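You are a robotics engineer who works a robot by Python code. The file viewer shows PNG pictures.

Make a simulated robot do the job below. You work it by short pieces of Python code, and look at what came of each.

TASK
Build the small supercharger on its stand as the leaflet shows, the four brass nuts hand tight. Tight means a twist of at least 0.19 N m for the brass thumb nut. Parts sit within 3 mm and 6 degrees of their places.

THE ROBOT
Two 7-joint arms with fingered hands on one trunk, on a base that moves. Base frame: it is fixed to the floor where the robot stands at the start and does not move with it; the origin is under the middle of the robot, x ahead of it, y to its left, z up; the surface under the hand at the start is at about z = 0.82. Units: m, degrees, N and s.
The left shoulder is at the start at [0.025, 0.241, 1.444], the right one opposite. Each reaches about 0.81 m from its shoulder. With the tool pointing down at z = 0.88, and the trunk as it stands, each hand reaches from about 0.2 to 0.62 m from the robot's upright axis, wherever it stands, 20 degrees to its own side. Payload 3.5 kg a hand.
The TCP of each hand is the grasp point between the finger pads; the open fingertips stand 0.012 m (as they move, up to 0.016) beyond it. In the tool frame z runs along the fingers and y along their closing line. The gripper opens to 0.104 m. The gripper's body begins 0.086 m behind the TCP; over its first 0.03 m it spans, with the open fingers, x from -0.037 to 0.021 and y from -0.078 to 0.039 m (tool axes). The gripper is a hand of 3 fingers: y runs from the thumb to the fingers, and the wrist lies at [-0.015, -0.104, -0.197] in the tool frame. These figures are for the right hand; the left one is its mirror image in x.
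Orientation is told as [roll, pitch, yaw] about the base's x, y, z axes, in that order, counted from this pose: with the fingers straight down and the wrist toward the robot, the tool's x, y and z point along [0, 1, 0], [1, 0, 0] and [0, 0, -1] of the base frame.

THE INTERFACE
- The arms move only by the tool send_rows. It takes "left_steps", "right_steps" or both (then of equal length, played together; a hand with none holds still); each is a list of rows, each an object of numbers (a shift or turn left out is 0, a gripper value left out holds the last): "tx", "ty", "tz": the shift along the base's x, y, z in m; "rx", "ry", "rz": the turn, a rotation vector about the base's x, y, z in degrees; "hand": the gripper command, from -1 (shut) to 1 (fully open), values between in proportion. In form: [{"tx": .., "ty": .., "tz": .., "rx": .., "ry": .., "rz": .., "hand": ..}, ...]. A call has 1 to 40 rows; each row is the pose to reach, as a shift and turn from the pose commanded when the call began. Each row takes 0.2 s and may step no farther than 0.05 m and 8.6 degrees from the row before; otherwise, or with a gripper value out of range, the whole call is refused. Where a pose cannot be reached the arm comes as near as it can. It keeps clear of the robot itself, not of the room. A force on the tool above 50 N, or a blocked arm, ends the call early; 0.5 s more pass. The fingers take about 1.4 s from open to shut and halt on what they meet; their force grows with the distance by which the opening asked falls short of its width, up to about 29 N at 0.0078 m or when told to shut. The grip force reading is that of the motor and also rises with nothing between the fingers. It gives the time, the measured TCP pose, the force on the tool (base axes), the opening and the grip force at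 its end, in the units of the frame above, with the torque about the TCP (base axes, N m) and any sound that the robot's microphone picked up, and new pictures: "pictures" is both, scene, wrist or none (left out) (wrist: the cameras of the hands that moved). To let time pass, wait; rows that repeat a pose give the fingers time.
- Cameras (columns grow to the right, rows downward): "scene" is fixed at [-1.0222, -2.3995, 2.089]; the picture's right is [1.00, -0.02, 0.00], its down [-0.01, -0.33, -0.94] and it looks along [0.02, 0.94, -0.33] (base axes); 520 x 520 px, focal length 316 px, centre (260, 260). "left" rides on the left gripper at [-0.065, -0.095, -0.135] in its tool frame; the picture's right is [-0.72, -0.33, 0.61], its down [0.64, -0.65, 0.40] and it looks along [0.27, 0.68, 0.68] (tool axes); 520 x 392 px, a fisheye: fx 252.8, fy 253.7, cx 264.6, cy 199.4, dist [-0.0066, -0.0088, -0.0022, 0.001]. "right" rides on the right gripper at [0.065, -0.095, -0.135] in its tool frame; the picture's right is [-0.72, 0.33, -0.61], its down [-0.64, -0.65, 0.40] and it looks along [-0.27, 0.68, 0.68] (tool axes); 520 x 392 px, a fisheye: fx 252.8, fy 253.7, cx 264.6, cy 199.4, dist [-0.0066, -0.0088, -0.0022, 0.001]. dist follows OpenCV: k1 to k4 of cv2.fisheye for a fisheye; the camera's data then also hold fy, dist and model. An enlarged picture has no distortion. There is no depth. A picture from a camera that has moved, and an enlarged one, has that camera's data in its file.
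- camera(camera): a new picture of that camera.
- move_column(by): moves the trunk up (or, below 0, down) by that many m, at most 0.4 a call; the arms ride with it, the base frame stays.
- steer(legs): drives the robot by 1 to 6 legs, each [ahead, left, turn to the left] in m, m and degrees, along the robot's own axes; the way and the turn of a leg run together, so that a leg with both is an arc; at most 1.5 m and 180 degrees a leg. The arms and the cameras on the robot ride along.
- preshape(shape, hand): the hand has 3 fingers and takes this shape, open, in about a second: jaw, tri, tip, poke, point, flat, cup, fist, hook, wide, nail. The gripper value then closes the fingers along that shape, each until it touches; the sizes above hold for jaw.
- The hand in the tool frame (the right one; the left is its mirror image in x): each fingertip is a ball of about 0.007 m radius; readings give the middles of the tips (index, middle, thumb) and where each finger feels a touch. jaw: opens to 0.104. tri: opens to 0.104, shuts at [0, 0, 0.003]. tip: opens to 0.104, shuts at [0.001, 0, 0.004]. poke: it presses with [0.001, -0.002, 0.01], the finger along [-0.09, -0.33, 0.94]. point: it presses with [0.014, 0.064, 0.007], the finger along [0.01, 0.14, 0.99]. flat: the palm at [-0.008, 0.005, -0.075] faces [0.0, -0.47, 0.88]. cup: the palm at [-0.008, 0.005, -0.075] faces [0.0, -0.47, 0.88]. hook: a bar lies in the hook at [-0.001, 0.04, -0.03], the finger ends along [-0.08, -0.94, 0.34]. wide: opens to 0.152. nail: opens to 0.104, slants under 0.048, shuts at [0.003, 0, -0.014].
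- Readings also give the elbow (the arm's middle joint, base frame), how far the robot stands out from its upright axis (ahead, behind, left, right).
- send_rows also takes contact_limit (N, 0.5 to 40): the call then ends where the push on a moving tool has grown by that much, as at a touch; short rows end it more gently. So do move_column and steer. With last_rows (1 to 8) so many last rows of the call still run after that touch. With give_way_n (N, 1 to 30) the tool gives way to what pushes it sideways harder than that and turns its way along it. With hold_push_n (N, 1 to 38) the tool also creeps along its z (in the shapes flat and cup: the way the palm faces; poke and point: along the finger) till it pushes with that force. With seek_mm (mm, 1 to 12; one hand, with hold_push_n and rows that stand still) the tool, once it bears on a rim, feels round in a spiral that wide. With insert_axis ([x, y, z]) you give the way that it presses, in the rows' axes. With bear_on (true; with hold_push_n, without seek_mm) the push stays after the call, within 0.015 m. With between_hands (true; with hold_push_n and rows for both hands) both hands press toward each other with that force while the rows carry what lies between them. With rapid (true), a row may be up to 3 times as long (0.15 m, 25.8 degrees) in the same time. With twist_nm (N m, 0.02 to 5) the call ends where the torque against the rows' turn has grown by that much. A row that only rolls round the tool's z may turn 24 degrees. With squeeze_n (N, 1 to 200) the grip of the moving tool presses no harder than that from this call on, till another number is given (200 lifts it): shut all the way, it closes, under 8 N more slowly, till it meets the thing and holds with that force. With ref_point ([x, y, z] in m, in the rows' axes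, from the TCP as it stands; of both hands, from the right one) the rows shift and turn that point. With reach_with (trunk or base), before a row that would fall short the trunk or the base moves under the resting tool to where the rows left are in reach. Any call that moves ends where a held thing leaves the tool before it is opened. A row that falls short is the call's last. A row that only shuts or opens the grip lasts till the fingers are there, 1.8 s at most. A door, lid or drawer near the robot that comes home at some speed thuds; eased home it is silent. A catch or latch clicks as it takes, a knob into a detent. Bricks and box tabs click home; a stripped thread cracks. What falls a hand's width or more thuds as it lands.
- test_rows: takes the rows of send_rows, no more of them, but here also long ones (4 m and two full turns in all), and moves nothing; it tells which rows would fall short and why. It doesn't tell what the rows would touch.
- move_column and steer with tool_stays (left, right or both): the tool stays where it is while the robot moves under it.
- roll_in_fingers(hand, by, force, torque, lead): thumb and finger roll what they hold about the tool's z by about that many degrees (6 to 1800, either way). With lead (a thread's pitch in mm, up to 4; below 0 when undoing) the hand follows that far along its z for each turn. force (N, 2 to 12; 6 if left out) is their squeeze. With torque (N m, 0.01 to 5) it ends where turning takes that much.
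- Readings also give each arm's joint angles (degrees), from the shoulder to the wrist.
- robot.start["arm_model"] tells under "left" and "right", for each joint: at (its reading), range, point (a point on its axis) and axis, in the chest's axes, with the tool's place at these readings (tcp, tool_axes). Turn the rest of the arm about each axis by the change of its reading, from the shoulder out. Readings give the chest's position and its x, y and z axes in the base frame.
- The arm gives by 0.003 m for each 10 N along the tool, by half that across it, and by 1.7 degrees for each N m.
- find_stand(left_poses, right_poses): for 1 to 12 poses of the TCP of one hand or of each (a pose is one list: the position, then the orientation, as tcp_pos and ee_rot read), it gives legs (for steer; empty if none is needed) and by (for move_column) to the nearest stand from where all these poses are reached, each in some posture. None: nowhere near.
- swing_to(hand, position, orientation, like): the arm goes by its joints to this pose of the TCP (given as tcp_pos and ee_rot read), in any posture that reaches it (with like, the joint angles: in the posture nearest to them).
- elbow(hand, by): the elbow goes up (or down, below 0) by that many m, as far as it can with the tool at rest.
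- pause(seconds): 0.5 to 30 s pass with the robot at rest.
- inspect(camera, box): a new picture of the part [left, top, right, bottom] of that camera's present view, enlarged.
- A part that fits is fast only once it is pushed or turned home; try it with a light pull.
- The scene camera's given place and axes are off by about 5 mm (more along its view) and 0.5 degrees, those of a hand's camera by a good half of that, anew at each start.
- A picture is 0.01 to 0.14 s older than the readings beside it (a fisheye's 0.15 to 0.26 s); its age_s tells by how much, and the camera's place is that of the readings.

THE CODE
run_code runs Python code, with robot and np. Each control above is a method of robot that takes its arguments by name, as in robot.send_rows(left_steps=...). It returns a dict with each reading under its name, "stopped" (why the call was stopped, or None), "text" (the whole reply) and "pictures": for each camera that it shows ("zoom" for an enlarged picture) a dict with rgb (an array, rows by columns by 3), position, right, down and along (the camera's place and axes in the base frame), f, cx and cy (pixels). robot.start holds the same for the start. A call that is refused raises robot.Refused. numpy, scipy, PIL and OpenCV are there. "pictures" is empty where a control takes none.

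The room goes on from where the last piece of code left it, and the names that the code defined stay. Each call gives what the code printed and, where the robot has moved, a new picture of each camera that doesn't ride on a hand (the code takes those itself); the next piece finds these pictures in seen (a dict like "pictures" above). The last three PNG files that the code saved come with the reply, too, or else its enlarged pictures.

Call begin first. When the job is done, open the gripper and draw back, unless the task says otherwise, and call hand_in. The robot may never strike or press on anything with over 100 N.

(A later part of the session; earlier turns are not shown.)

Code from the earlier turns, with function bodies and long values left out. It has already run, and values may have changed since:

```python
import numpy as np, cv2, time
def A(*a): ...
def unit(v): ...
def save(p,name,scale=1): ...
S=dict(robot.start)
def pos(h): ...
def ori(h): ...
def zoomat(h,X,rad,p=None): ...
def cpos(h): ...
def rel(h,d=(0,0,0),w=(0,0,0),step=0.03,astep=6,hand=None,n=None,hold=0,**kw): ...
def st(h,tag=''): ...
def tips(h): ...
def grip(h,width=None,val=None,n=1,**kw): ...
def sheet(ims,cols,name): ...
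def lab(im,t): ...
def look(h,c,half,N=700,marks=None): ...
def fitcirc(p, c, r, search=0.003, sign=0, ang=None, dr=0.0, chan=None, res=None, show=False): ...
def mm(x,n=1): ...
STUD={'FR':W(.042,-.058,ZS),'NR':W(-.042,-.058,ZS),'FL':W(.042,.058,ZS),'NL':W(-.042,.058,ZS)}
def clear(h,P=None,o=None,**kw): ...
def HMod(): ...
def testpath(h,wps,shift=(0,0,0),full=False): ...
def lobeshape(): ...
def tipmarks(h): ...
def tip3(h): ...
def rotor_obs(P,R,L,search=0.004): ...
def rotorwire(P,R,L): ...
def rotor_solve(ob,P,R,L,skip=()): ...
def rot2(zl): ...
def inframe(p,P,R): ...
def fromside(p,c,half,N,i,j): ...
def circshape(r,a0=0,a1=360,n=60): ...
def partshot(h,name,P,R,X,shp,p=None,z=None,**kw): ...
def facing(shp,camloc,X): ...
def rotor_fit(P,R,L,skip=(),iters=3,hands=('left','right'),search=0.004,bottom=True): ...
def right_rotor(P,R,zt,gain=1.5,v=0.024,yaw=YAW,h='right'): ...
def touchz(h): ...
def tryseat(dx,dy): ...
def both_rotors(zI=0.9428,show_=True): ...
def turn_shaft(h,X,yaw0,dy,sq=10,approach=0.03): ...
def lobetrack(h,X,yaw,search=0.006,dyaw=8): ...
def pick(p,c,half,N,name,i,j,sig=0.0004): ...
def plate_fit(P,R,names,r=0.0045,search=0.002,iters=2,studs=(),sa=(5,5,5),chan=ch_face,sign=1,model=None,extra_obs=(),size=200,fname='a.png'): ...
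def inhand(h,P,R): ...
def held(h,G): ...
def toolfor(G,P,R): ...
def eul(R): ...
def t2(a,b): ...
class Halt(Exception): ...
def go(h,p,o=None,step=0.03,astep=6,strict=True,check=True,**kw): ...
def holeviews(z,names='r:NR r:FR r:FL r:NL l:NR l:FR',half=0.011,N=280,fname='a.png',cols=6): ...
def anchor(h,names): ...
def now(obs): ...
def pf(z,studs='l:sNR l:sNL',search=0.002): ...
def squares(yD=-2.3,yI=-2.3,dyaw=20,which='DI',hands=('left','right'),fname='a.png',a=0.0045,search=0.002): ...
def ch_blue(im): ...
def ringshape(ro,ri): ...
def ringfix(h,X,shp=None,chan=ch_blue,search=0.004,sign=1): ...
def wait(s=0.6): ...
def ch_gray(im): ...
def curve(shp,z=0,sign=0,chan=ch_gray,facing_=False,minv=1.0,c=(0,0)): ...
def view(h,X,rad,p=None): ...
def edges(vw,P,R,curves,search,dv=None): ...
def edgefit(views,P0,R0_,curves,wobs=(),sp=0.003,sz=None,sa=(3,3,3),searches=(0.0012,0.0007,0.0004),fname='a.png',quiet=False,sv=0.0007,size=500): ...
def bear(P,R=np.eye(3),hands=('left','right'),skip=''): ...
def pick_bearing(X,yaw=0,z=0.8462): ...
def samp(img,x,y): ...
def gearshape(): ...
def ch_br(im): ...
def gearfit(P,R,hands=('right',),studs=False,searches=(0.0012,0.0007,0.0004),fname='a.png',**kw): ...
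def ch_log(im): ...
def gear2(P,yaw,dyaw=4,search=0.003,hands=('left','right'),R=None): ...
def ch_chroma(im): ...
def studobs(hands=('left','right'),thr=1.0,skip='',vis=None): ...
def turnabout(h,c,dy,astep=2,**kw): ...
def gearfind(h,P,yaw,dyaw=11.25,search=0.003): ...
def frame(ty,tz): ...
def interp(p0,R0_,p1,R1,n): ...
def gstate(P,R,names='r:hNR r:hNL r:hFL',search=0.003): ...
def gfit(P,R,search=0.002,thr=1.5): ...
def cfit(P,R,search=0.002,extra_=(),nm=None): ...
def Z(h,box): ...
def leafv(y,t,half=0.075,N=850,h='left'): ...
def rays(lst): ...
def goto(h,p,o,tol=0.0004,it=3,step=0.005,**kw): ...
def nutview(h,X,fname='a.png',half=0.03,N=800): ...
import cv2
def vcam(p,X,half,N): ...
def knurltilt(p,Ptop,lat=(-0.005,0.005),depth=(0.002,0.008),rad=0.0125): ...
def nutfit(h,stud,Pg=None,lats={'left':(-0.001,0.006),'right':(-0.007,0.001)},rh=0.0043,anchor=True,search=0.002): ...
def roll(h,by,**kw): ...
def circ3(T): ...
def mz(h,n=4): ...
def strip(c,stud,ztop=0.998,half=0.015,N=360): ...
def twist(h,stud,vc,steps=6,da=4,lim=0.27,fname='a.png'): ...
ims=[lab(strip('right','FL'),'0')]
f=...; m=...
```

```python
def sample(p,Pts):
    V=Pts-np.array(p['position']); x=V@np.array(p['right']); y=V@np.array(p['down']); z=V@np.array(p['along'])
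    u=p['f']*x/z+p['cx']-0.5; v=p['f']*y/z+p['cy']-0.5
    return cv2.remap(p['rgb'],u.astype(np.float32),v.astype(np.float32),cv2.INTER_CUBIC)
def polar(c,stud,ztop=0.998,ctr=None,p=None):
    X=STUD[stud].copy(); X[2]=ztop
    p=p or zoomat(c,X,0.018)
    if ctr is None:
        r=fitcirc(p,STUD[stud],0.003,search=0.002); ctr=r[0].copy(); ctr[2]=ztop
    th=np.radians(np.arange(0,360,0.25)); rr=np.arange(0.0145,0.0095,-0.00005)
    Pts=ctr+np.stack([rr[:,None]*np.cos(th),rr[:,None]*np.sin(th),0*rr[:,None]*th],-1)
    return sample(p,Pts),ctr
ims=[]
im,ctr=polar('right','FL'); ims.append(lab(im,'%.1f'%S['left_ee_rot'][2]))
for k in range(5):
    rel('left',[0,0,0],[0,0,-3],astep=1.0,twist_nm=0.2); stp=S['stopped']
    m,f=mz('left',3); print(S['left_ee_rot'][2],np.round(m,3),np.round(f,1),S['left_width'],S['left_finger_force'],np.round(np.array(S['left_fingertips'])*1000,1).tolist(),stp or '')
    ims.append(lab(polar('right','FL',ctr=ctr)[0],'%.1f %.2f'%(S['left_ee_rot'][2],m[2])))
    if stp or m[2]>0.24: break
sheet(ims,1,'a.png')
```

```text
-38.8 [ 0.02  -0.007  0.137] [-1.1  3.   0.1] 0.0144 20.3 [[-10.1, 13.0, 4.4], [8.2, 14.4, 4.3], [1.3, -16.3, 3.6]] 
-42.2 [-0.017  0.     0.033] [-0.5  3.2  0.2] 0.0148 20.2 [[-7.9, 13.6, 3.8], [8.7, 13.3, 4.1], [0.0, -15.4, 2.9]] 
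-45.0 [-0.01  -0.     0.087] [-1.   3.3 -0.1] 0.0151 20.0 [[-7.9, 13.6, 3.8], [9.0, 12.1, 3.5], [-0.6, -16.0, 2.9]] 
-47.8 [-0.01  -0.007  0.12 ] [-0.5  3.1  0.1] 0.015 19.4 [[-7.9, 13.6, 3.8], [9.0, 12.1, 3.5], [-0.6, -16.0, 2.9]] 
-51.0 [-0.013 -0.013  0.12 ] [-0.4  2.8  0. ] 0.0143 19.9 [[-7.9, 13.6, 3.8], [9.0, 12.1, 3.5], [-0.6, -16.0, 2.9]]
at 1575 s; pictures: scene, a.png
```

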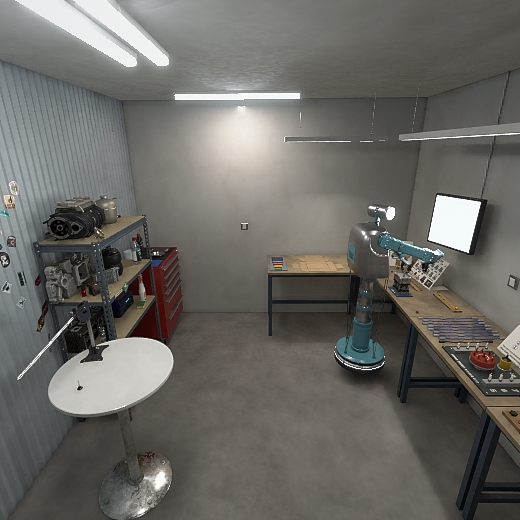

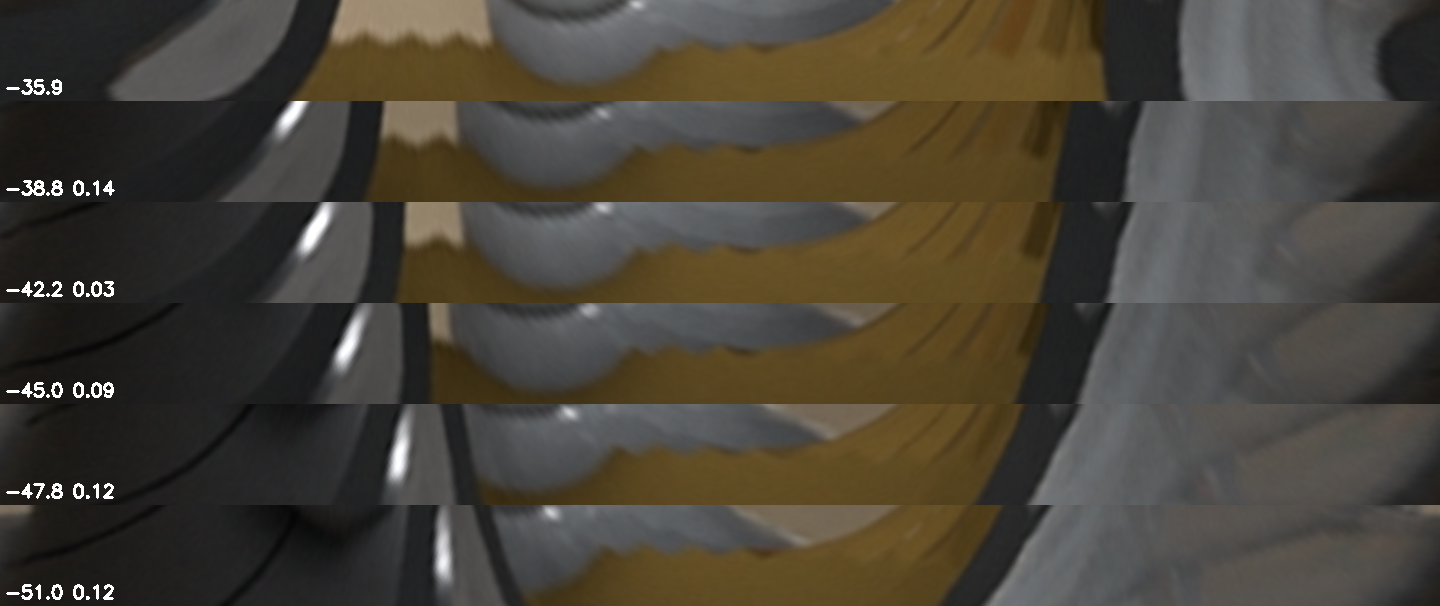

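```python
def polar_tool(h,stud,ztop=0.998):
    X=STUD[stud].copy(); X[2]=ztop
    p=zoomat(h,X,0.018)
    r=fitcirc(p,STUD[stud],0.003,search=0.002); ctr=r[0].copy(); ctr[2]=ztop
    yaw=S[h+'_ee_rot'][2]
    th=np.radians(np.arange(0,360,0.25)+yaw); rr=np.arange(0.0140,0.0105,-0.00005)
    Pts=ctr+np.stack([rr[:,None]*np.cos(th),rr[:,None]*np.sin(th),0*rr[:,None]*th],-1)
    return sample(p,Pts)
def twist2(h,stud,steps=6,da=3,lim=0.24,tn=0.2,nm=3):
    ims=[lab(polar_tool(h,stud),'%.1f'%S[h+'_ee_rot'][2])]
    for k in range(steps):
        rel(h,[0,0,0],[0,0,-da],astep=1.0,twist_nm=tn); stp=S['stopped']
        m,f=mz(h,nm); print(S[h+'_ee_rot'][2],mm(pos(h)),np.round(m,3),np.round(f,1),S[h+'_width'],S[h+'_finger_force'],np.round(np.array(S[h+'_fingertips'])*1000).astype(int).tolist(),stp or '',S.get('sound') or '')
        ims.append(lab(polar_tool(h,stud),'%.1f %.2f'%(S[h+'_ee_rot'][2],m[2])))
        if stp or m[2]>lim or np.linalg.norm(f)>12: break
    sheet(ims,1,'a.png'); return m[2]
grip('left',val=-1,n=3,squeeze_n=28); st('left'); tips('left')
twist2('left','FL',steps=8)
```

```text
left t=1578.1 p [393.0, 297.6, 996.1] cmd [392.8, 295.5, 995.0] rpy [0.1, 0.3, -51.3] F [-0.4, 6.0, -0.3] M [0.01, -0.08, -0.04] w 0.0085 gf 27.8 
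   tips [[-8.0, 9.5, 2.4], [8.3, 8.6, 3.3], [-0.9, -11.5, 1.8]]
-54.0 [393.1, 298.0, 996.1] [ 0.017 -0.063  0.06 ] [ 0.6  5.  -1.8] 0.0085 27.4 [[-8, 10, 2], [8, 9, 3], [0, -12, 2]]  
-56.7 [392.8, 297.6, 994.4] [ 0.003 -0.003  0.06 ] [-2.8  5.5  0.5] 0.009 28.0 [[-8, 10, 2], [10, 9, 3], [1, -13, 3]]  
-60.0 [392.6, 297.7, 994.5] [ 0.003 -0.053  0.093] [-1.7  3.2  0.1] 0.0092 28.2 [[-7, 11, 3], [10, 9, 3], [1, -13, 3]]  
-63.1 [393.2, 297.7, 994.5] [-0.007 -0.093  0.097] [-1.9  4.3  0.1] 0.0093 27.6 [[-7, 11, 3], [9, 10, 3], [1, -13, 3]]  
-65.7 [393.2, 297.6, 994.5] [-0.03  -0.083  0.113] [-1.7  6.1 -0.1] 0.0093 28.1 [[-7, 11, 3], [9, 10, 3], [1, -13, 3]]  
-68.9 [396.3, 296.3, 996.5] [ 0.007 -0.12   0.023] [ 1.9  4.6 -0.1] 0.0071 28.1 [[-8, 10, 3], [6, 9, 3], [0, -13, 3]]  
-71.8 [396.4, 296.5, 996.7] [-0.013 -0.13   0.077] [ 4.3  4.1 -0. ] 0.0063 27.7 [[-10, 9, 4], [6, 9, 3], [0, -13, 2]]  
-74.7 [396.6, 296.5, 996.6] [-0.03  -0.067  0.067] [2.  3.9 0.5] 0.0062 27.7 [[-10, 9, 4], [6, 9, 3], [0, -13, 2]]
at 1605 s; pictures: scene, a.png
```

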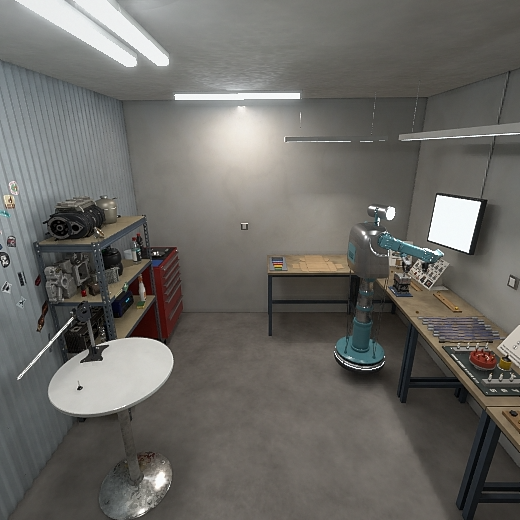

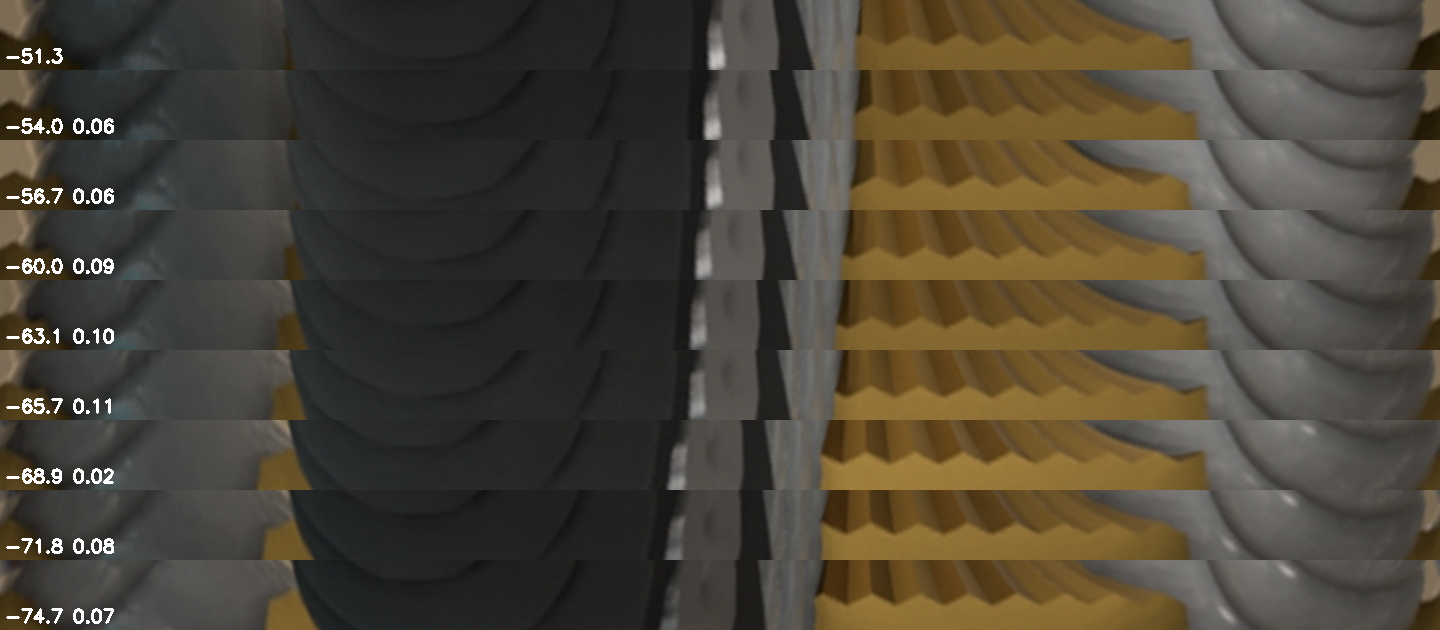

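```python
def knurl(h,stud,ztop=0.998):
    X=STUD[stud].copy(); X[2]=ztop
    p=zoomat(h,X,0.018)
    r=fitcirc(p,STUD[stud],0.003,search=0.003); ctr=r[0].copy(); ctr[2]=ztop
    yaw=S[h+'_ee_rot'][2]
    a=np.arange(0,360,0.25); th=np.radians(a+yaw); rr=np.arange(0.0140,0.0105,-0.00005)
    im=sample(p,ctr+np.stack([rr[:,None]*np.cos(th),rr[:,None]*np.sin(th),0*rr[:,None]*th],-1))
    lo,hi=(222,262) if h=='left' else (98,138)
    sel=(a>=lo)&(a<hi); rows=(rr>0.0116)&(rr<0.0122)
    g=im[rows][:,sel,0].astype(float).mean(0); g=g-np.polyval(np.polyfit(a[sel],g,1),a[sel])
    z=(g*np.exp(1j*36*np.radians(a[sel]+yaw))).mean()
    return np.degrees(np.angle(z))/36,abs(z),ctr,im
LOG=[]
def twist3(h,stud,steps=10,da=3,lim=0.24,nm=2,tn=0.25,astep=1.5,ang0=0.,fname='a.png',**kw):
    ph,am,ctr,im=knurl(h,stud); ang=ang0; ims=[lab(im,'%.1f'%S[h+'_ee_rot'][2])]; best=0
    for k in range(steps):
        y0=S[h+'_ee_rot'][2]
        rel(h,[0,0,0],[0,0,-da],astep=astep,twist_nm=tn,**kw); stp=S['stopped']; M0=S[h+'_moment'][2]
        m,f=mz(h,nm); ph2,am,ctr,im=knurl(h,stud); dy=S[h+'_ee_rot'][2]-y0
        d=(ph2-ph-dy/2+5)%10-5+dy/2; ang+=d; ph=ph2
        Mn=((m[2]*nm+M0)/(nm+1))+np.cross(pos(h)-ctr,f)[2]
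        T=pos(h)+np.array(S[h+'_fingertips'])@ori(h).T; rad=np.linalg.norm((T-ctr)[:,:2],axis=1)*1000
        print('yaw %.1f nut %.1f (a%.0f) M %.3f'%(S[h+'_ee_rot'][2],ang,am,Mn),'F',np.round(f,1),'off',mm(pos(h)-ctr),'r',np.round(rad,1),'z',np.round(T[:,2]*1000,1),'gf',S[h+'_finger_force'],(stp or '')[:60])
        LOG.append((stud,S[h+'_ee_rot'][2],ang,Mn,list(S[h+'_joint angles']))); best=max(best,Mn)
        ims.append(lab(im,'%.1f %.2f'%(S[h+'_ee_rot'][2],Mn)))
        if stp or Mn>lim or np.linalg.norm(f)>14: break
    sheet(ims[:22],1,fname); return ang,best
grip('left',0.036,n=3,squeeze_n=17); wait(0.5); st('left')
go('left',(0.3930,0.2960,0.998),[0,0,-12],astep=5); 
rel('left',[0,0,0],[0,0,-3]); wait(0.5); st('left')
e=A(0.3930,0.2961,0.9958)-pos('left'); rel('left',e*0.8,step=0.002,contact_limit=4); wait(0.5); st('left')
grip('left',val=-1,n=4,squeeze_n=17); wait(0.5); st('left'); tips('left')
print(twist3('left','FL',steps=16))
```

```text
left t=1609.9 p [396.8, 296.7, 996.6] cmd [394.0, 296.8, 995.3] rpy [0.4, -0.5, -74.7] F [-0.2, 0.4, 0.9] M [0.03, 0.02, 0.0] w 0.0378 gf 0.1 
 left t=1614.4 p [391.5, 295.3, 998.7] cmd [392.4, 295.7, 998.3] rpy [-0.4, 0.1, -15.1] F [0.5, 0.2, 0.7] M [0.01, 0.02, -0.03] w 0.0378 gf 0.2 
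 left t=1615.9 p [391.9, 295.0, 996.7] cmd [393.6, 296.3, 995.9] rpy [-0.4, 0.1, -15.1] F [0.2, 0.0, 0.7] M [0.03, -0.01, 0.0] w 0.0378 gf 0.1 
 left t=1618.5 p [392.0, 294.9, 996.5] cmd [393.6, 296.3, 995.9] rpy [-0.4, 0.1, -15.2] F [-0.4, -1.0, 0.9] M [-0.01, -0.01, 0.0] w 0.0179 gf 15.4 
   tips [[-9.0, 14.2, 2.7], [8.7, 14.9, 4.1], [0.1, -17.0, 3.3]]
yaw -18.2 nut -0.1 (a2) M -0.023 F [ 0.3  0.4 -0. ] off [-0.9, -0.8, -2.3] r [16.3 15.9 17.5] z [991.7 991.3 994. ] gf 16.9 
yaw -21.2 nut -0.5 (a2) M 0.030 F [-0.1  0.1 -0.1] off [-0.5, -1.4, -2.4] r [17.1 16.  16.8] z [991.5 991.4 993.9] gf 11.6 
yaw -24.1 nut -1.7 (a2) M 0.044 F [-0.1 -0.8 -1.9] off [-1.6, -1.6, -0.7] r [16.4 15.1 17.3] z [994.  993.5 993.9] gf 17.5 
yaw -27.1 nut -3.1 (a2) M 0.090 F [-0.4  0.7 -0.6] off [0.3, -1.4, -0.4] r [17.  16.6 16.6] z [993.7 993.9 994.7] gf 16.7 
yaw -30.1 nut -4.4 (a2) M 0.120 F [-0.1  2.1  0. ] off [0.0, -1.5, -0.4] r [15.  15.1 13.5] z [993.3 994.7 995.7] gf 17.1 
yaw -33.3 nut -5.1 (a2) M 0.092 F [-0.3  1.3 -0.1] off [-0.7, -0.9, -0.1] r [14.6 14.4 14.7] z [993.2 994.9 995.9] gf 17.3 
yaw -36.3 nut -6.2 (a2) M 0.083 F [-0.6  2.6  0. ] off [0.1, -0.7, -0.3] r [14.7 14.6 15.3] z [994.7 994.4 996. ] gf 17.4 
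yaw -39.1 nut -7.4 (a2) M 0.096 F [0.  2.9 0. ] off [-0.2, -0.5, -0.3] r [14.3 15.1 15.7] z [994.8 995.4 996. ] gf 17.8 
yaw -42.2 nut -9.6 (a2) M 0.098 F [-1.5  3.1 -0.1] off [-1.7, 0.2, -1.1] r [13.6 13.7 14.2] z [994.3 994.6 996.5] gf 16.7 
yaw -45.2 nut -11.3 (a3) M 0.101 F [-1.8  3.1  0.1] off [-0.4, -0.5, -1.8] r [13.6 12.9 13.5] z [993.  993.  994.1] gf 17.1 
yaw -47.9 nut -14.4 (a3) M 0.107 F [ 0.1  3.  -0.1] off [-0.1, -0.8, -1.7] r [13.9 13.3 12.6] z [993.1 993.1 995.8] gf 16.8 
yaw -51.1 nut -15.1 (a3) M 0.059 F [-0.   4.5 -0.1] off [-0.3, -0.3, -1.5] r [13.4 13.  13.1] z [993.5 993.3 994.4] gf 17.1 
yaw -54.1 nut -16.6 (a3) M 0.097 F [-0.3  4.6 -0.2] off [0.1, -0.7, -1.6] r [14.5 13.5 12.8] z [992.7 993.2 994.3] gf 17.1 
yaw -56.9 nut -19.0 (a4) M 0.140 F [-0.3  5.   0.2] off [-0.0, -0.6, -1.5] r [14.  13.4 12.3] z [992.8 993.3 994.8] gf 17.6 
yaw -59.9 nut -24.9 (a3) M 0.130 F [-1.2  5.4  0.5] off [-0.5, -0.9, -1.6] r [14.7 13.1 12.4] z [992.6 993.3 994.3] gf 17.4 
yaw -63.2 nut -27.3 (a2) M 0.128 F [-0.6  5.2  0.2] off [-0.2, -0.7, -1.7] r [14.1 13.3 12.6] z [992.6 993.2 993.1] gf 17.2 
(np.float64(-27.293680488454484), np.float64(0.1397068244459918))
at 1660 s; pictures: scene, a.png
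```

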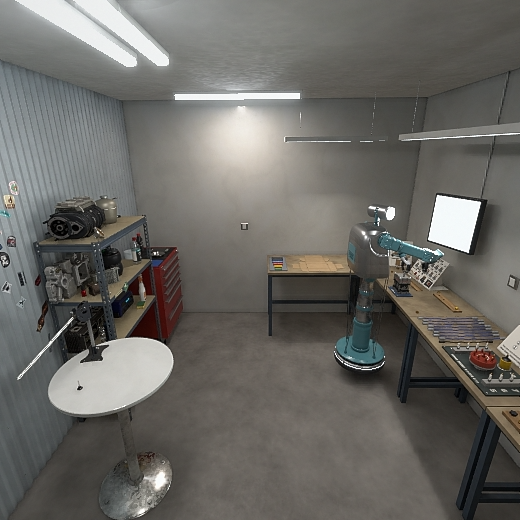

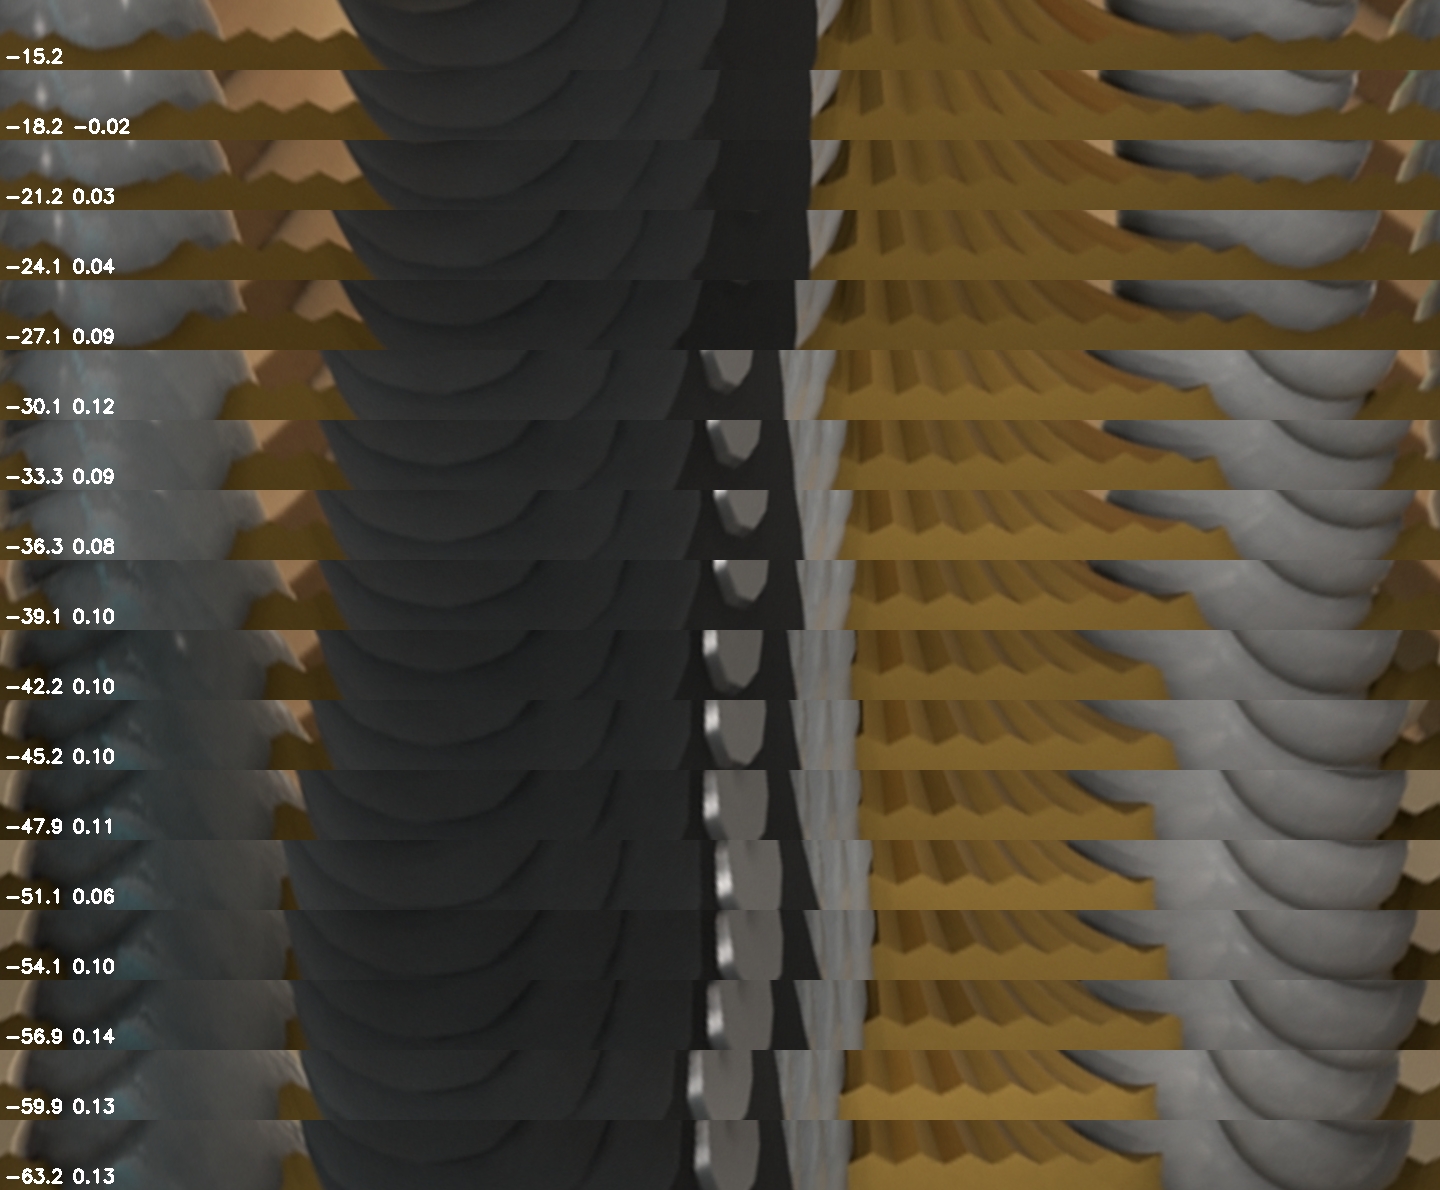

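```python
print(clear('left',A(0.393,0.296,0.996),[0,0,-100]))
print(testpath('left',[((0.393,0.296,0.996),[0,0,-80]),((0.393,0.296,0.996),[0,0,-100])]))
a0=knurl('left','FL')[0]; wait(8); a1=knurl('left','FL')[0]; print('creep',a1-a0, mz('left',3))
print(twist3('left','FL',steps=12,ang0=-27.3))
```

```text
[(-4, 'fing', 'FL'), (2, 'thumb', 'FL'), (43, 'fing', 'shaft')]
every row is in reach
creep -0.39780024920243484 (array([-0.00666667, -0.03666667,  0.04666667]), array([-0.63      ,  5.34333333, -0.12      ]))
yaw -66.3 nut -28.0 (a4) M 0.082 F [-0.5  5.2  0.6] off [0.4, -0.7, -1.9] r [14.  13.9 11.9] z [992.4 993.  994.2] gf 17.0 
yaw -69.2 nut -29.7 (a3) M 0.099 F [-0.4  4.5  0.1] off [-1.1, 0.5, -1.0] r [13.5 12.1 13.5] z [994.  993.9 994.5] gf 16.5 
yaw -72.1 nut -32.0 (a4) M 0.047 F [0.3 3.8 0.2] off [-0.7, -0.0, -0.8] r [13.6 12.1 12.8] z [994.  993.5 994.8] gf 16.3 
yaw -75.0 nut -32.9 (a2) M 0.117 F [-0.7  5.1 -0. ] off [-1.3, 0.4, -0.1] r [13.5 11.1 13.4] z [994.7 994.7 995.4] gf 16.9 
yaw -78.0 nut -36.9 (a3) M 0.138 F [0.7 4.4 0.2] off [1.2, 1.0, -1.1] r [12.6 12.9 13.4] z [993.3 992.4 994.1] gf 16.8 
yaw -80.8 nut -39.1 (a1) M 0.138 F [1.4 3.6 0.1] off [1.9, 1.5, -1.0] r [11.9 13.2 13.8] z [993.4 993.1 994.2] gf 17.4 
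yaw -83.9 nut -42.5 (a1) M 0.125 F [ 0.3  5.  -0. ] off [-0.2, 0.2, -1.2] r [13.7 12.5 13.3] z [993.1 992.7 994.7] gf 17.1 
yaw -87.2 nut -42.6 (a1) M 0.137 F [0.8 4.9 0.2] off [0.2, 0.9, -1.1] r [13.1 12.4 13.9] z [992.7 992.8 994.8] gf 17.3 
yaw -90.0 nut -43.1 (a1) M 0.180 F [ 2.9  4.2 -0. ] off [1.1, 0.6, -0.9] r [13.  13.3 13.5] z [993.4 993.  995. ] gf 16.8 
yaw -92.6 nut -43.5 (a3) M 0.230 F [3.4 4.7 0.2] off [0.7, 0.0, -0.9] r [13.7 13.3 13.4] z [993.4 993.  995.1] gf 16.7 
yaw -95.6 nut -44.1 (a2) M 0.299 F [ 2.9  3.7 -0. ] off [0.7, 0.1, -1.0] r [13.  13.3 13.5] z [992.6 992.8 995.1] gf 16.9 
(np.float64(-44.05283441117549), np.float64(0.2990650618979594))
at 1701 s; pictures: scene, a.png
```

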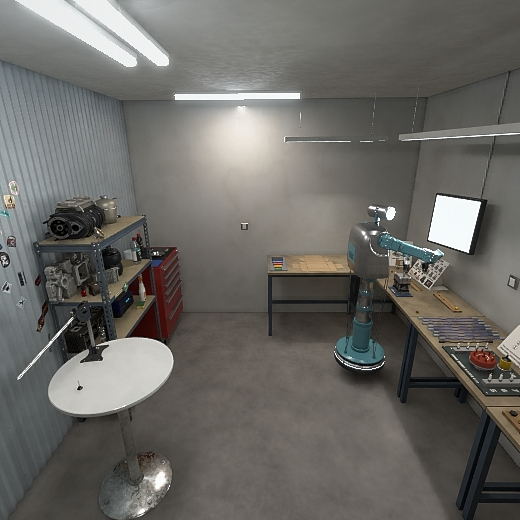

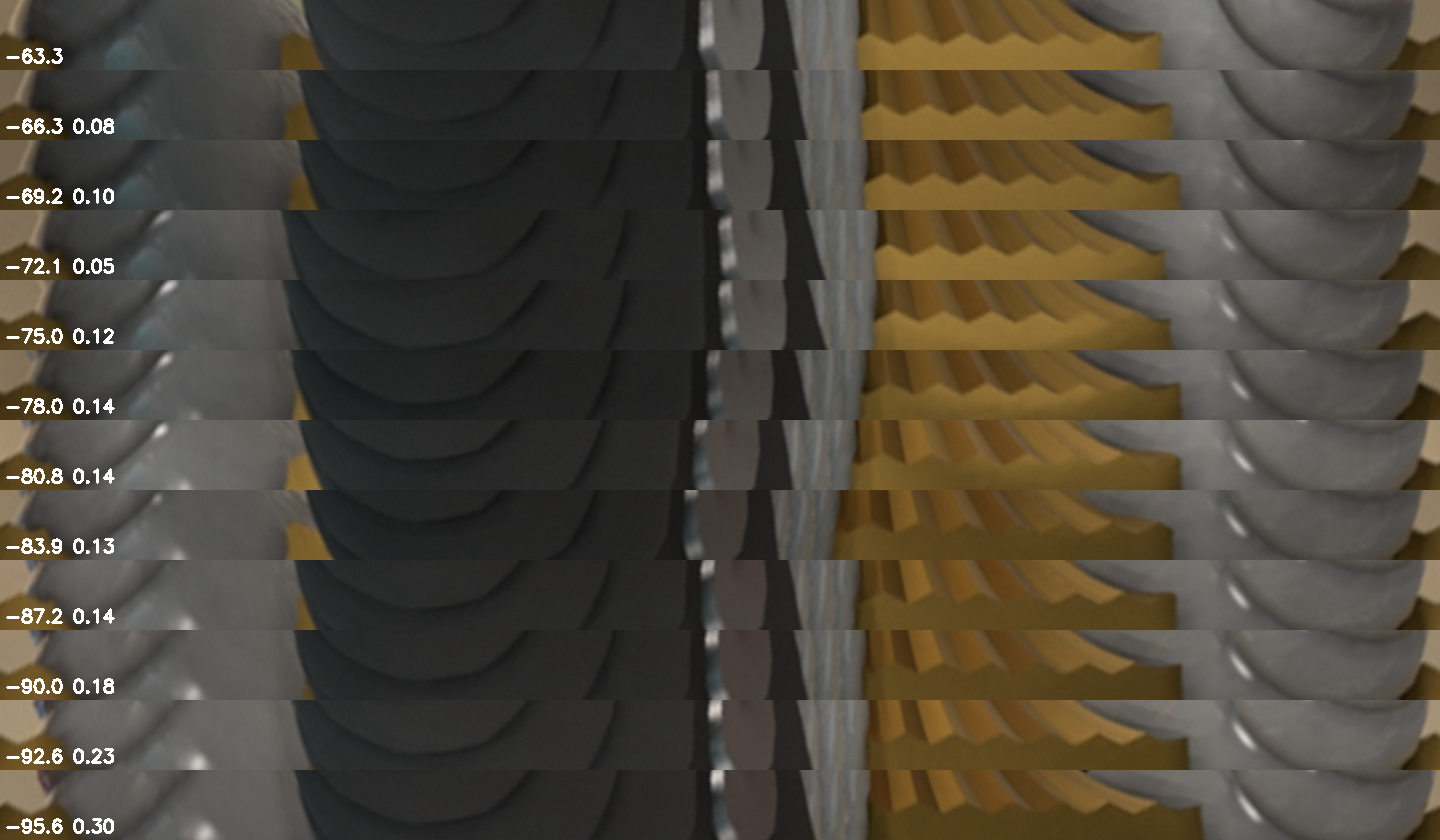

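```python
print(mz('left',4)); print(S['left_touch'])
p1,i1=look('right',STUD['FL']+A(-0.01,-0.02,0.02),0.10,800)
p2,i2=look('right',STUD['FL']+A(0,0,-0.008),0.03,800)
sheet([i1,i2],2,'a.png')
p1,i1=look('left',STUD['FL']+A(-0.01,-0.02,0.0),0.10,800)
p2,i2=look('left',STUD['FL']+A(0,0,-0.008),0.03,800)
sheet([i1,i2],2,'b.png')
for l in LOG[-8:]: print(np.round(l[1],1),l[4])
```

```text
(array([-0.005 , -0.0475,  0.2825]), array([2.82  , 3.92  , 0.0075]))
[[-0.0085, 0.0101, 0.0034], [0.0059, 0.0082, 0.0072], [-0.0006, -0.0106, 0.0022]]
-75.0 [44.9, 44.5, -66.8, 102.5, 73.7, -52.3, -29.6]
-78.0 [45.5, 44.0, -66.8, 100.9, 76.8, -53.2, -34.3]
-80.8 [46.2, 43.4, -67.0, 99.7, 79.1, -54.5, -38.4]
-83.9 [46.5, 42.8, -66.9, 98.2, 81.9, -55.7, -43.2]
-87.2 [47.2, 42.0, -66.9, 96.6, 84.1, -57.5, -47.5]
-90.0 [47.7, 41.4, -67.0, 95.5, 85.7, -59.0, -50.9]
-92.6 [48.3, 40.7, -67.0, 94.1, 87.2, -60.6, -54.1]
-95.6 [48.9, 39.8, -67.1, 92.6, 88.7, -62.5, -57.7]
at 1707 s; pictures: scene, a.png, b.png
```

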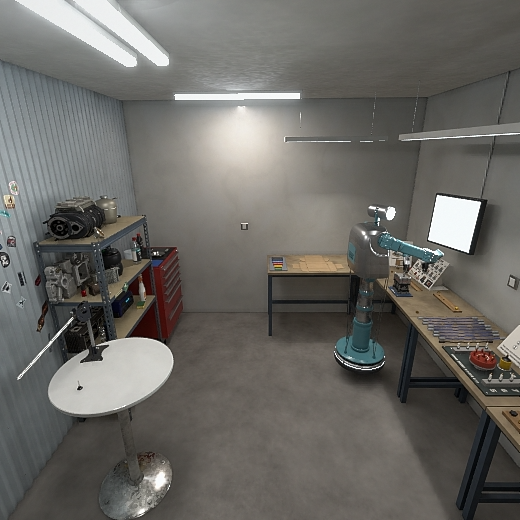

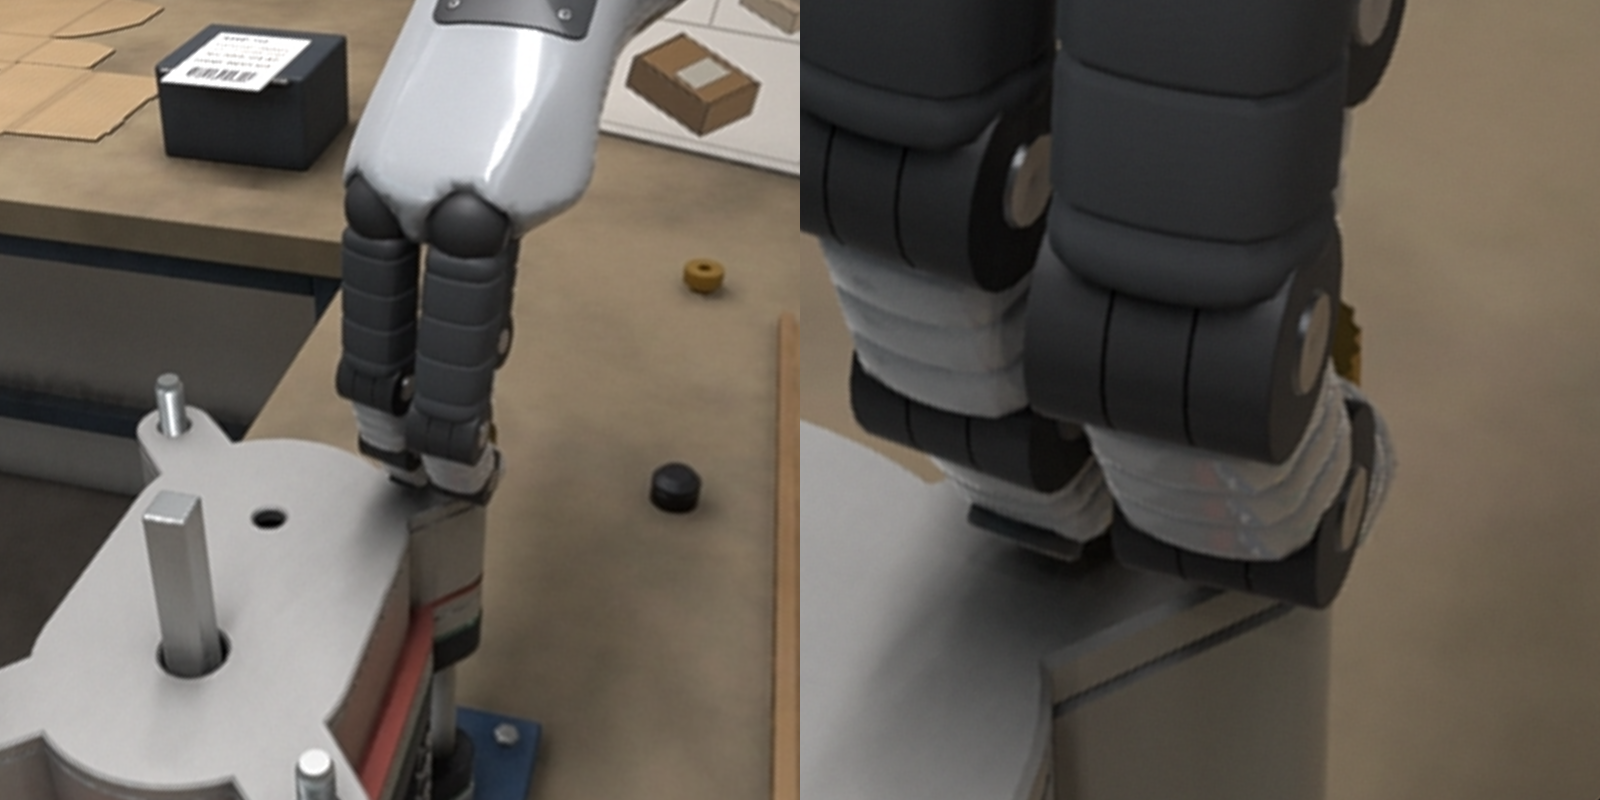

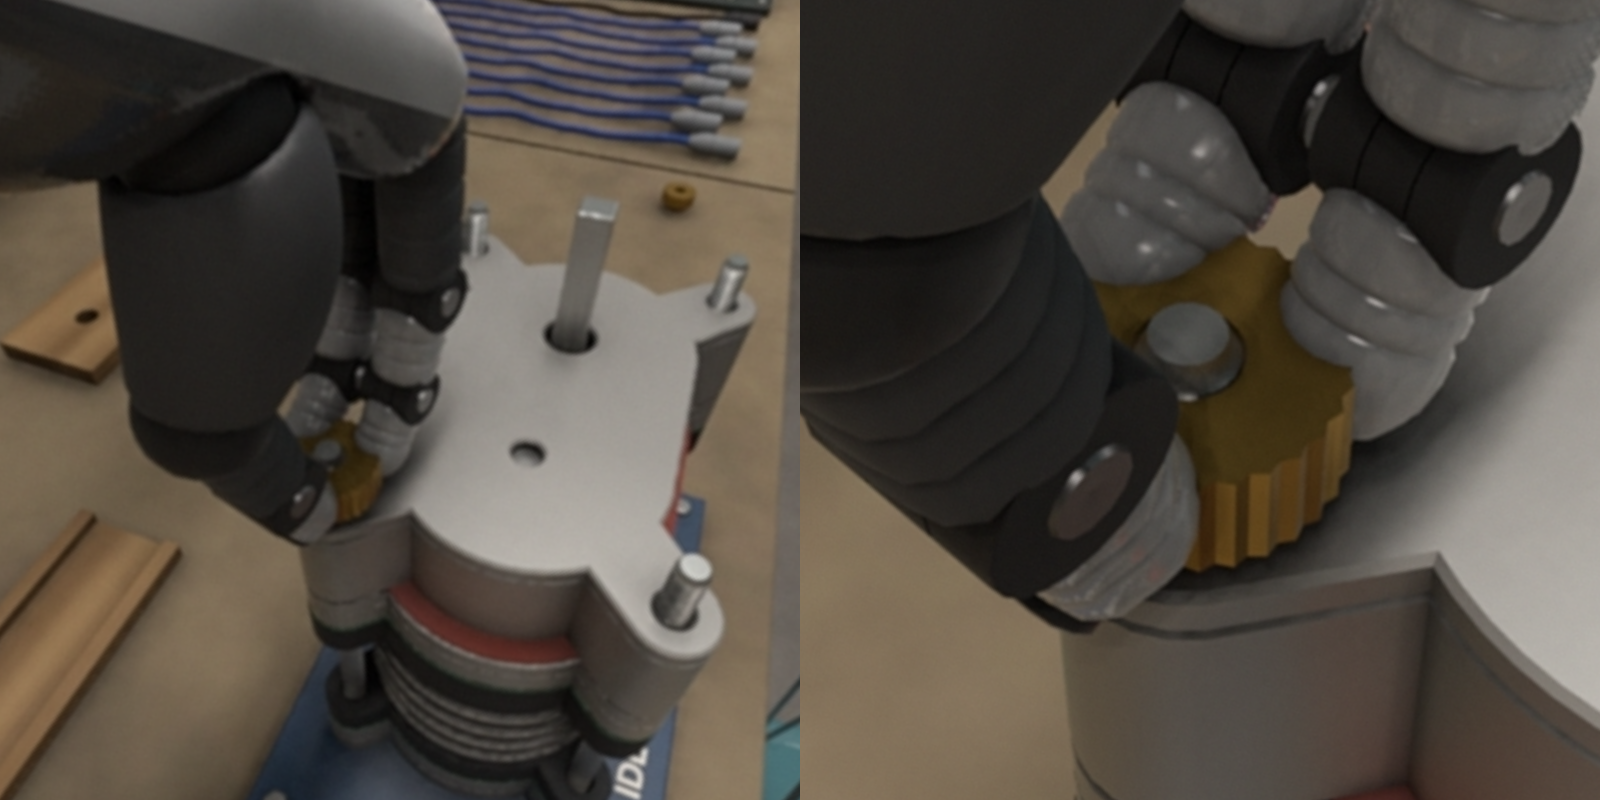

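```python
grip('left',0.036,n=4); wait(0.5); st('left'); tips('left')
rel('left',[0,0,0.03],step=0.006,contact_limit=5); st('left')
go('left',(0.393,0.296,1.04),[0,0,-20]); wait(0.6)
def nuth(c,stud,z0=0.998,show=True):
    X=STUD[stud].copy(); X[2]=z0
    p=zoomat(c,X,0.016)
    r1=fitcirc(p,STUD[stud],0.003,search=0.002)
    o=np.array(p['position']); T=r1[0]
    # outer rim of the top face, far side + hole rim, near side
    hd=unit((o-T)*A(1,1,0)); a0=np.arctan2(hd[1],hd[0]); best=[]
    for z in np.arange(z0-0.002,z0+0.004,0.00005):
        th=a0+np.radians(np.arange(-75,76,3)); c_=A(T[0],T[1],z)
        ring=lambda r: sample(p,(c_+np.stack([r*np.cos(th),r*np.sin(th),0*th],-1))[None]).astype(float)[0]
        a=ring(0.00445); b=ring(0.00415)
        best.append((((a[:,0]-a[:,2])-(b[:,0]-b[:,2])).mean(),z))
    z=max(best)[1]
    return z,vcam(p,A(T[0],T[1],0.992),0.016,600)[0]
z,im=nuth('right','FL'); z2,im2=nuth('left','FL'); print(z,z2)
sheet([im,im2,cv2.resize(strip('right','FL'),(600,600))],3,'a.png')
save(strip('right','FL'),'b.png')
```

```text
left t=1713.6 p [395.0, 297.4, 996.0] cmd [393.7, 296.8, 996.9] rpy [0.2, 0.3, -96.3] F [-0.4, -0.3, -0.2] M [-0.03, 0.0, 0.03] w 0.0369 gf 0.1 
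   tips [[-9.2, 24.8, 3.8], [9.3, 25.9, 3.6], [-0.4, -26.1, 3.3]]
 left t=1715.3 p [392.5, 295.2, 1026.3] cmd [393.6, 296.6, 1026.8] rpy [0.2, 0.3, -96.3] F [-0.3, -0.6, 0.8] M [-0.01, -0.03, 0.01] w 0.0369 gf 0.2 
0.9980499999999998 0.9979499999999998
at 1722 s; pictures: scene, a.png, b.png
```

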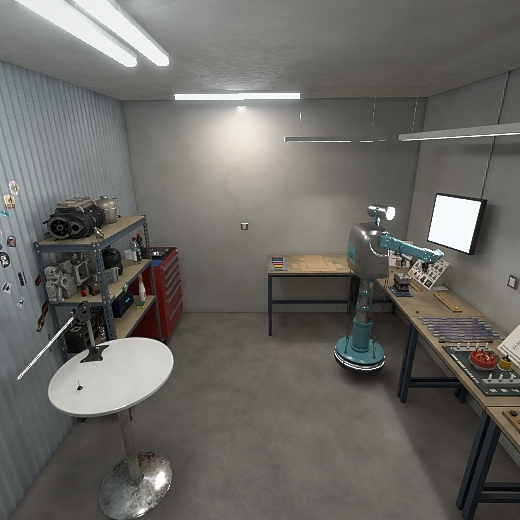

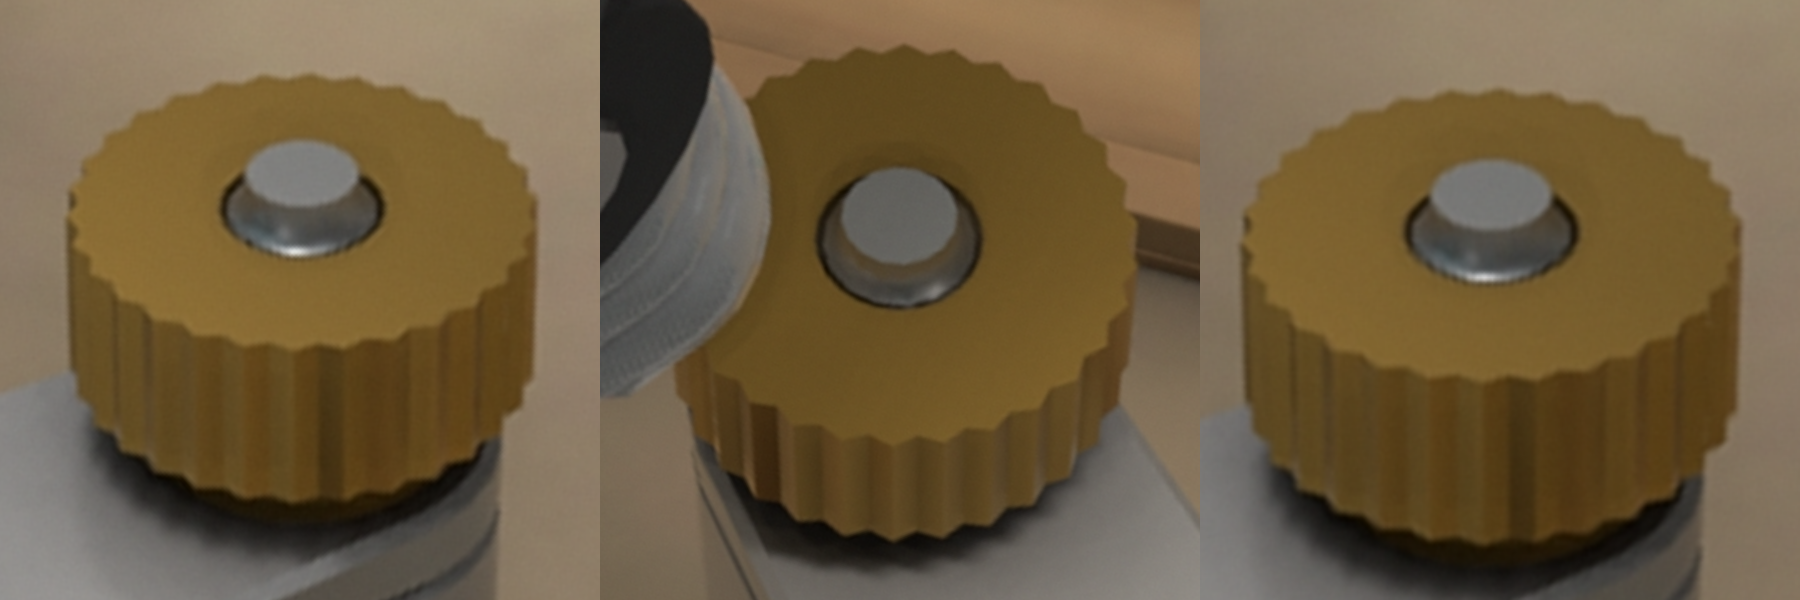

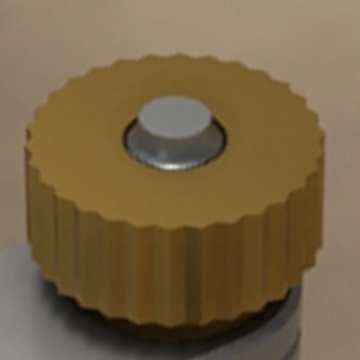

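```python
def approach(h,stud,yaw,z=0.9972,dxy=(0,0)):
    X=A(STUD[stud][0]+dxy[0],STUD[stud][1]+dxy[1],z)
    go(h,X+A(0,0,0.012),[0,0,yaw+3],step=0.01)
    go(h,X,[0,0,yaw+3],step=0.004,contact_limit=4)
    rel(h,[0,0,0],[0,0,-3],astep=1.5); wait(0.5)
    ctr=knurl(h,stud)[2]; e=ctr-pos(h); e[2]=z-pos(h)[2]
    if np.abs(e).max()>0.0007:
        rel(h,e*0.7,step=0.002,contact_limit=4); wait(0.5); ctr=knurl(h,stud)[2]
    print('off',mm(pos(h)-ctr)); st(h)
approach('left','FL',-12)
grip('left',val=-1,n=4,squeeze_n=13); wait(0.5); st('left'); tips('left')
print(twist3('left','FL',steps=14,lim=0.25))
save(look('right',STUD['FL']+A(0,0,-0.004),0.035,800)[1],'b.png')
```

```text
off [-0.3, 0.3, 0.0]
 left t=1729.5 p [393.3, 296.9, 998.0] cmd [393.9, 297.1, 997.5] rpy [0.1, 0.1, -12.0] F [-0.8, -0.2, -0.5] M [0.0, 0.04, -0.02] w 0.0369 gf 0.0 
 left t=1732.2 p [393.6, 296.9, 998.0] cmd [393.9, 297.1, 997.5] rpy [0.1, 0.0, -12.0] F [0.5, 0.0, -0.4] M [-0.03, -0.01, -0.03] w 0.0166 gf 9.0 
   tips [[-9.6, 14.6, 3.6], [8.8, 14.1, 4.2], [-0.5, -18.7, 3.2]]
yaw -15.1 nut -0.1 (a1) M 0.004 F [0.5 0.4 0. ] off [1.6, 0.6, -1.3] r [18.2 17.6 17.3] z [993.1 992.2 993.5] gf 9.2 
yaw -17.8 nut -0.7 (a1) M 0.039 F [1.9 0.3 0.2] off [0.4, 0.4, -1.5] r [17.4 16.5 17.6] z [992.8 992.  993.2] gf 12.7 
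yaw -21.1 nut -1.4 (a2) M 0.082 F [ 2.4  1.  -0.1] off [0.6, 0.7, -1.2] r [17.3 15.9 16.2] z [993.3 993.1 993.3] gf 12.6 
yaw -24.1 nut -1.7 (a2) M 0.120 F [2.3 0.4 0. ] off [0.8, 0.3, -1.1] r [17.7 16.5 15.9] z [993.4 992.6 993.4] gf 12.8 
yaw -27.0 nut -2.0 (a2) M 0.117 F [ 0.3  0.4 -0. ] off [1.2, 0.4, -1.5] r [16.5 17.  15.6] z [992.1 993.  993. ] gf 13.3 
yaw -29.7 nut -2.6 (a2) M 0.142 F [ 0.5  2.2 -0.2] off [0.9, 0.2, -1.6] r [16.5 16.1 16.5] z [991.9 992.  994. ] gf 12.4 
yaw -32.7 nut -3.0 (a2) M 0.172 F [0.9 1.4 0.4] off [1.3, -0.5, -1.7] r [17.3 16.8 15.5] z [991.8 992.9 993.1] gf 12.8 
yaw -35.6 nut -3.6 (a2) M 0.190 F [-0.2  2.2 -0.2] off [1.5, -0.1, -1.4] r [16.6 16.5 17.3] z [992.8 992.7 994.1] gf 12.8 
yaw -38.6 nut -4.0 (a3) M 0.234 F [1.4 2.6 0.1] off [1.7, 0.3, -1.5] r [16.3 16.7 16.1] z [992.7 992.7 992.8] gf 12.6 
yaw -41.7 nut -4.8 (a3) M 0.277 F [ 2.   2.7 -0.1] off [1.4, 0.2, -1.4] r [17.2 16.4 15.7] z [992.3 992.7 993. ] gf 13.0 
(np.float64(-4.794207779203206), np.float64(0.27683322659312437))
at 1759 s; pictures: scene, a.png, b.png
```

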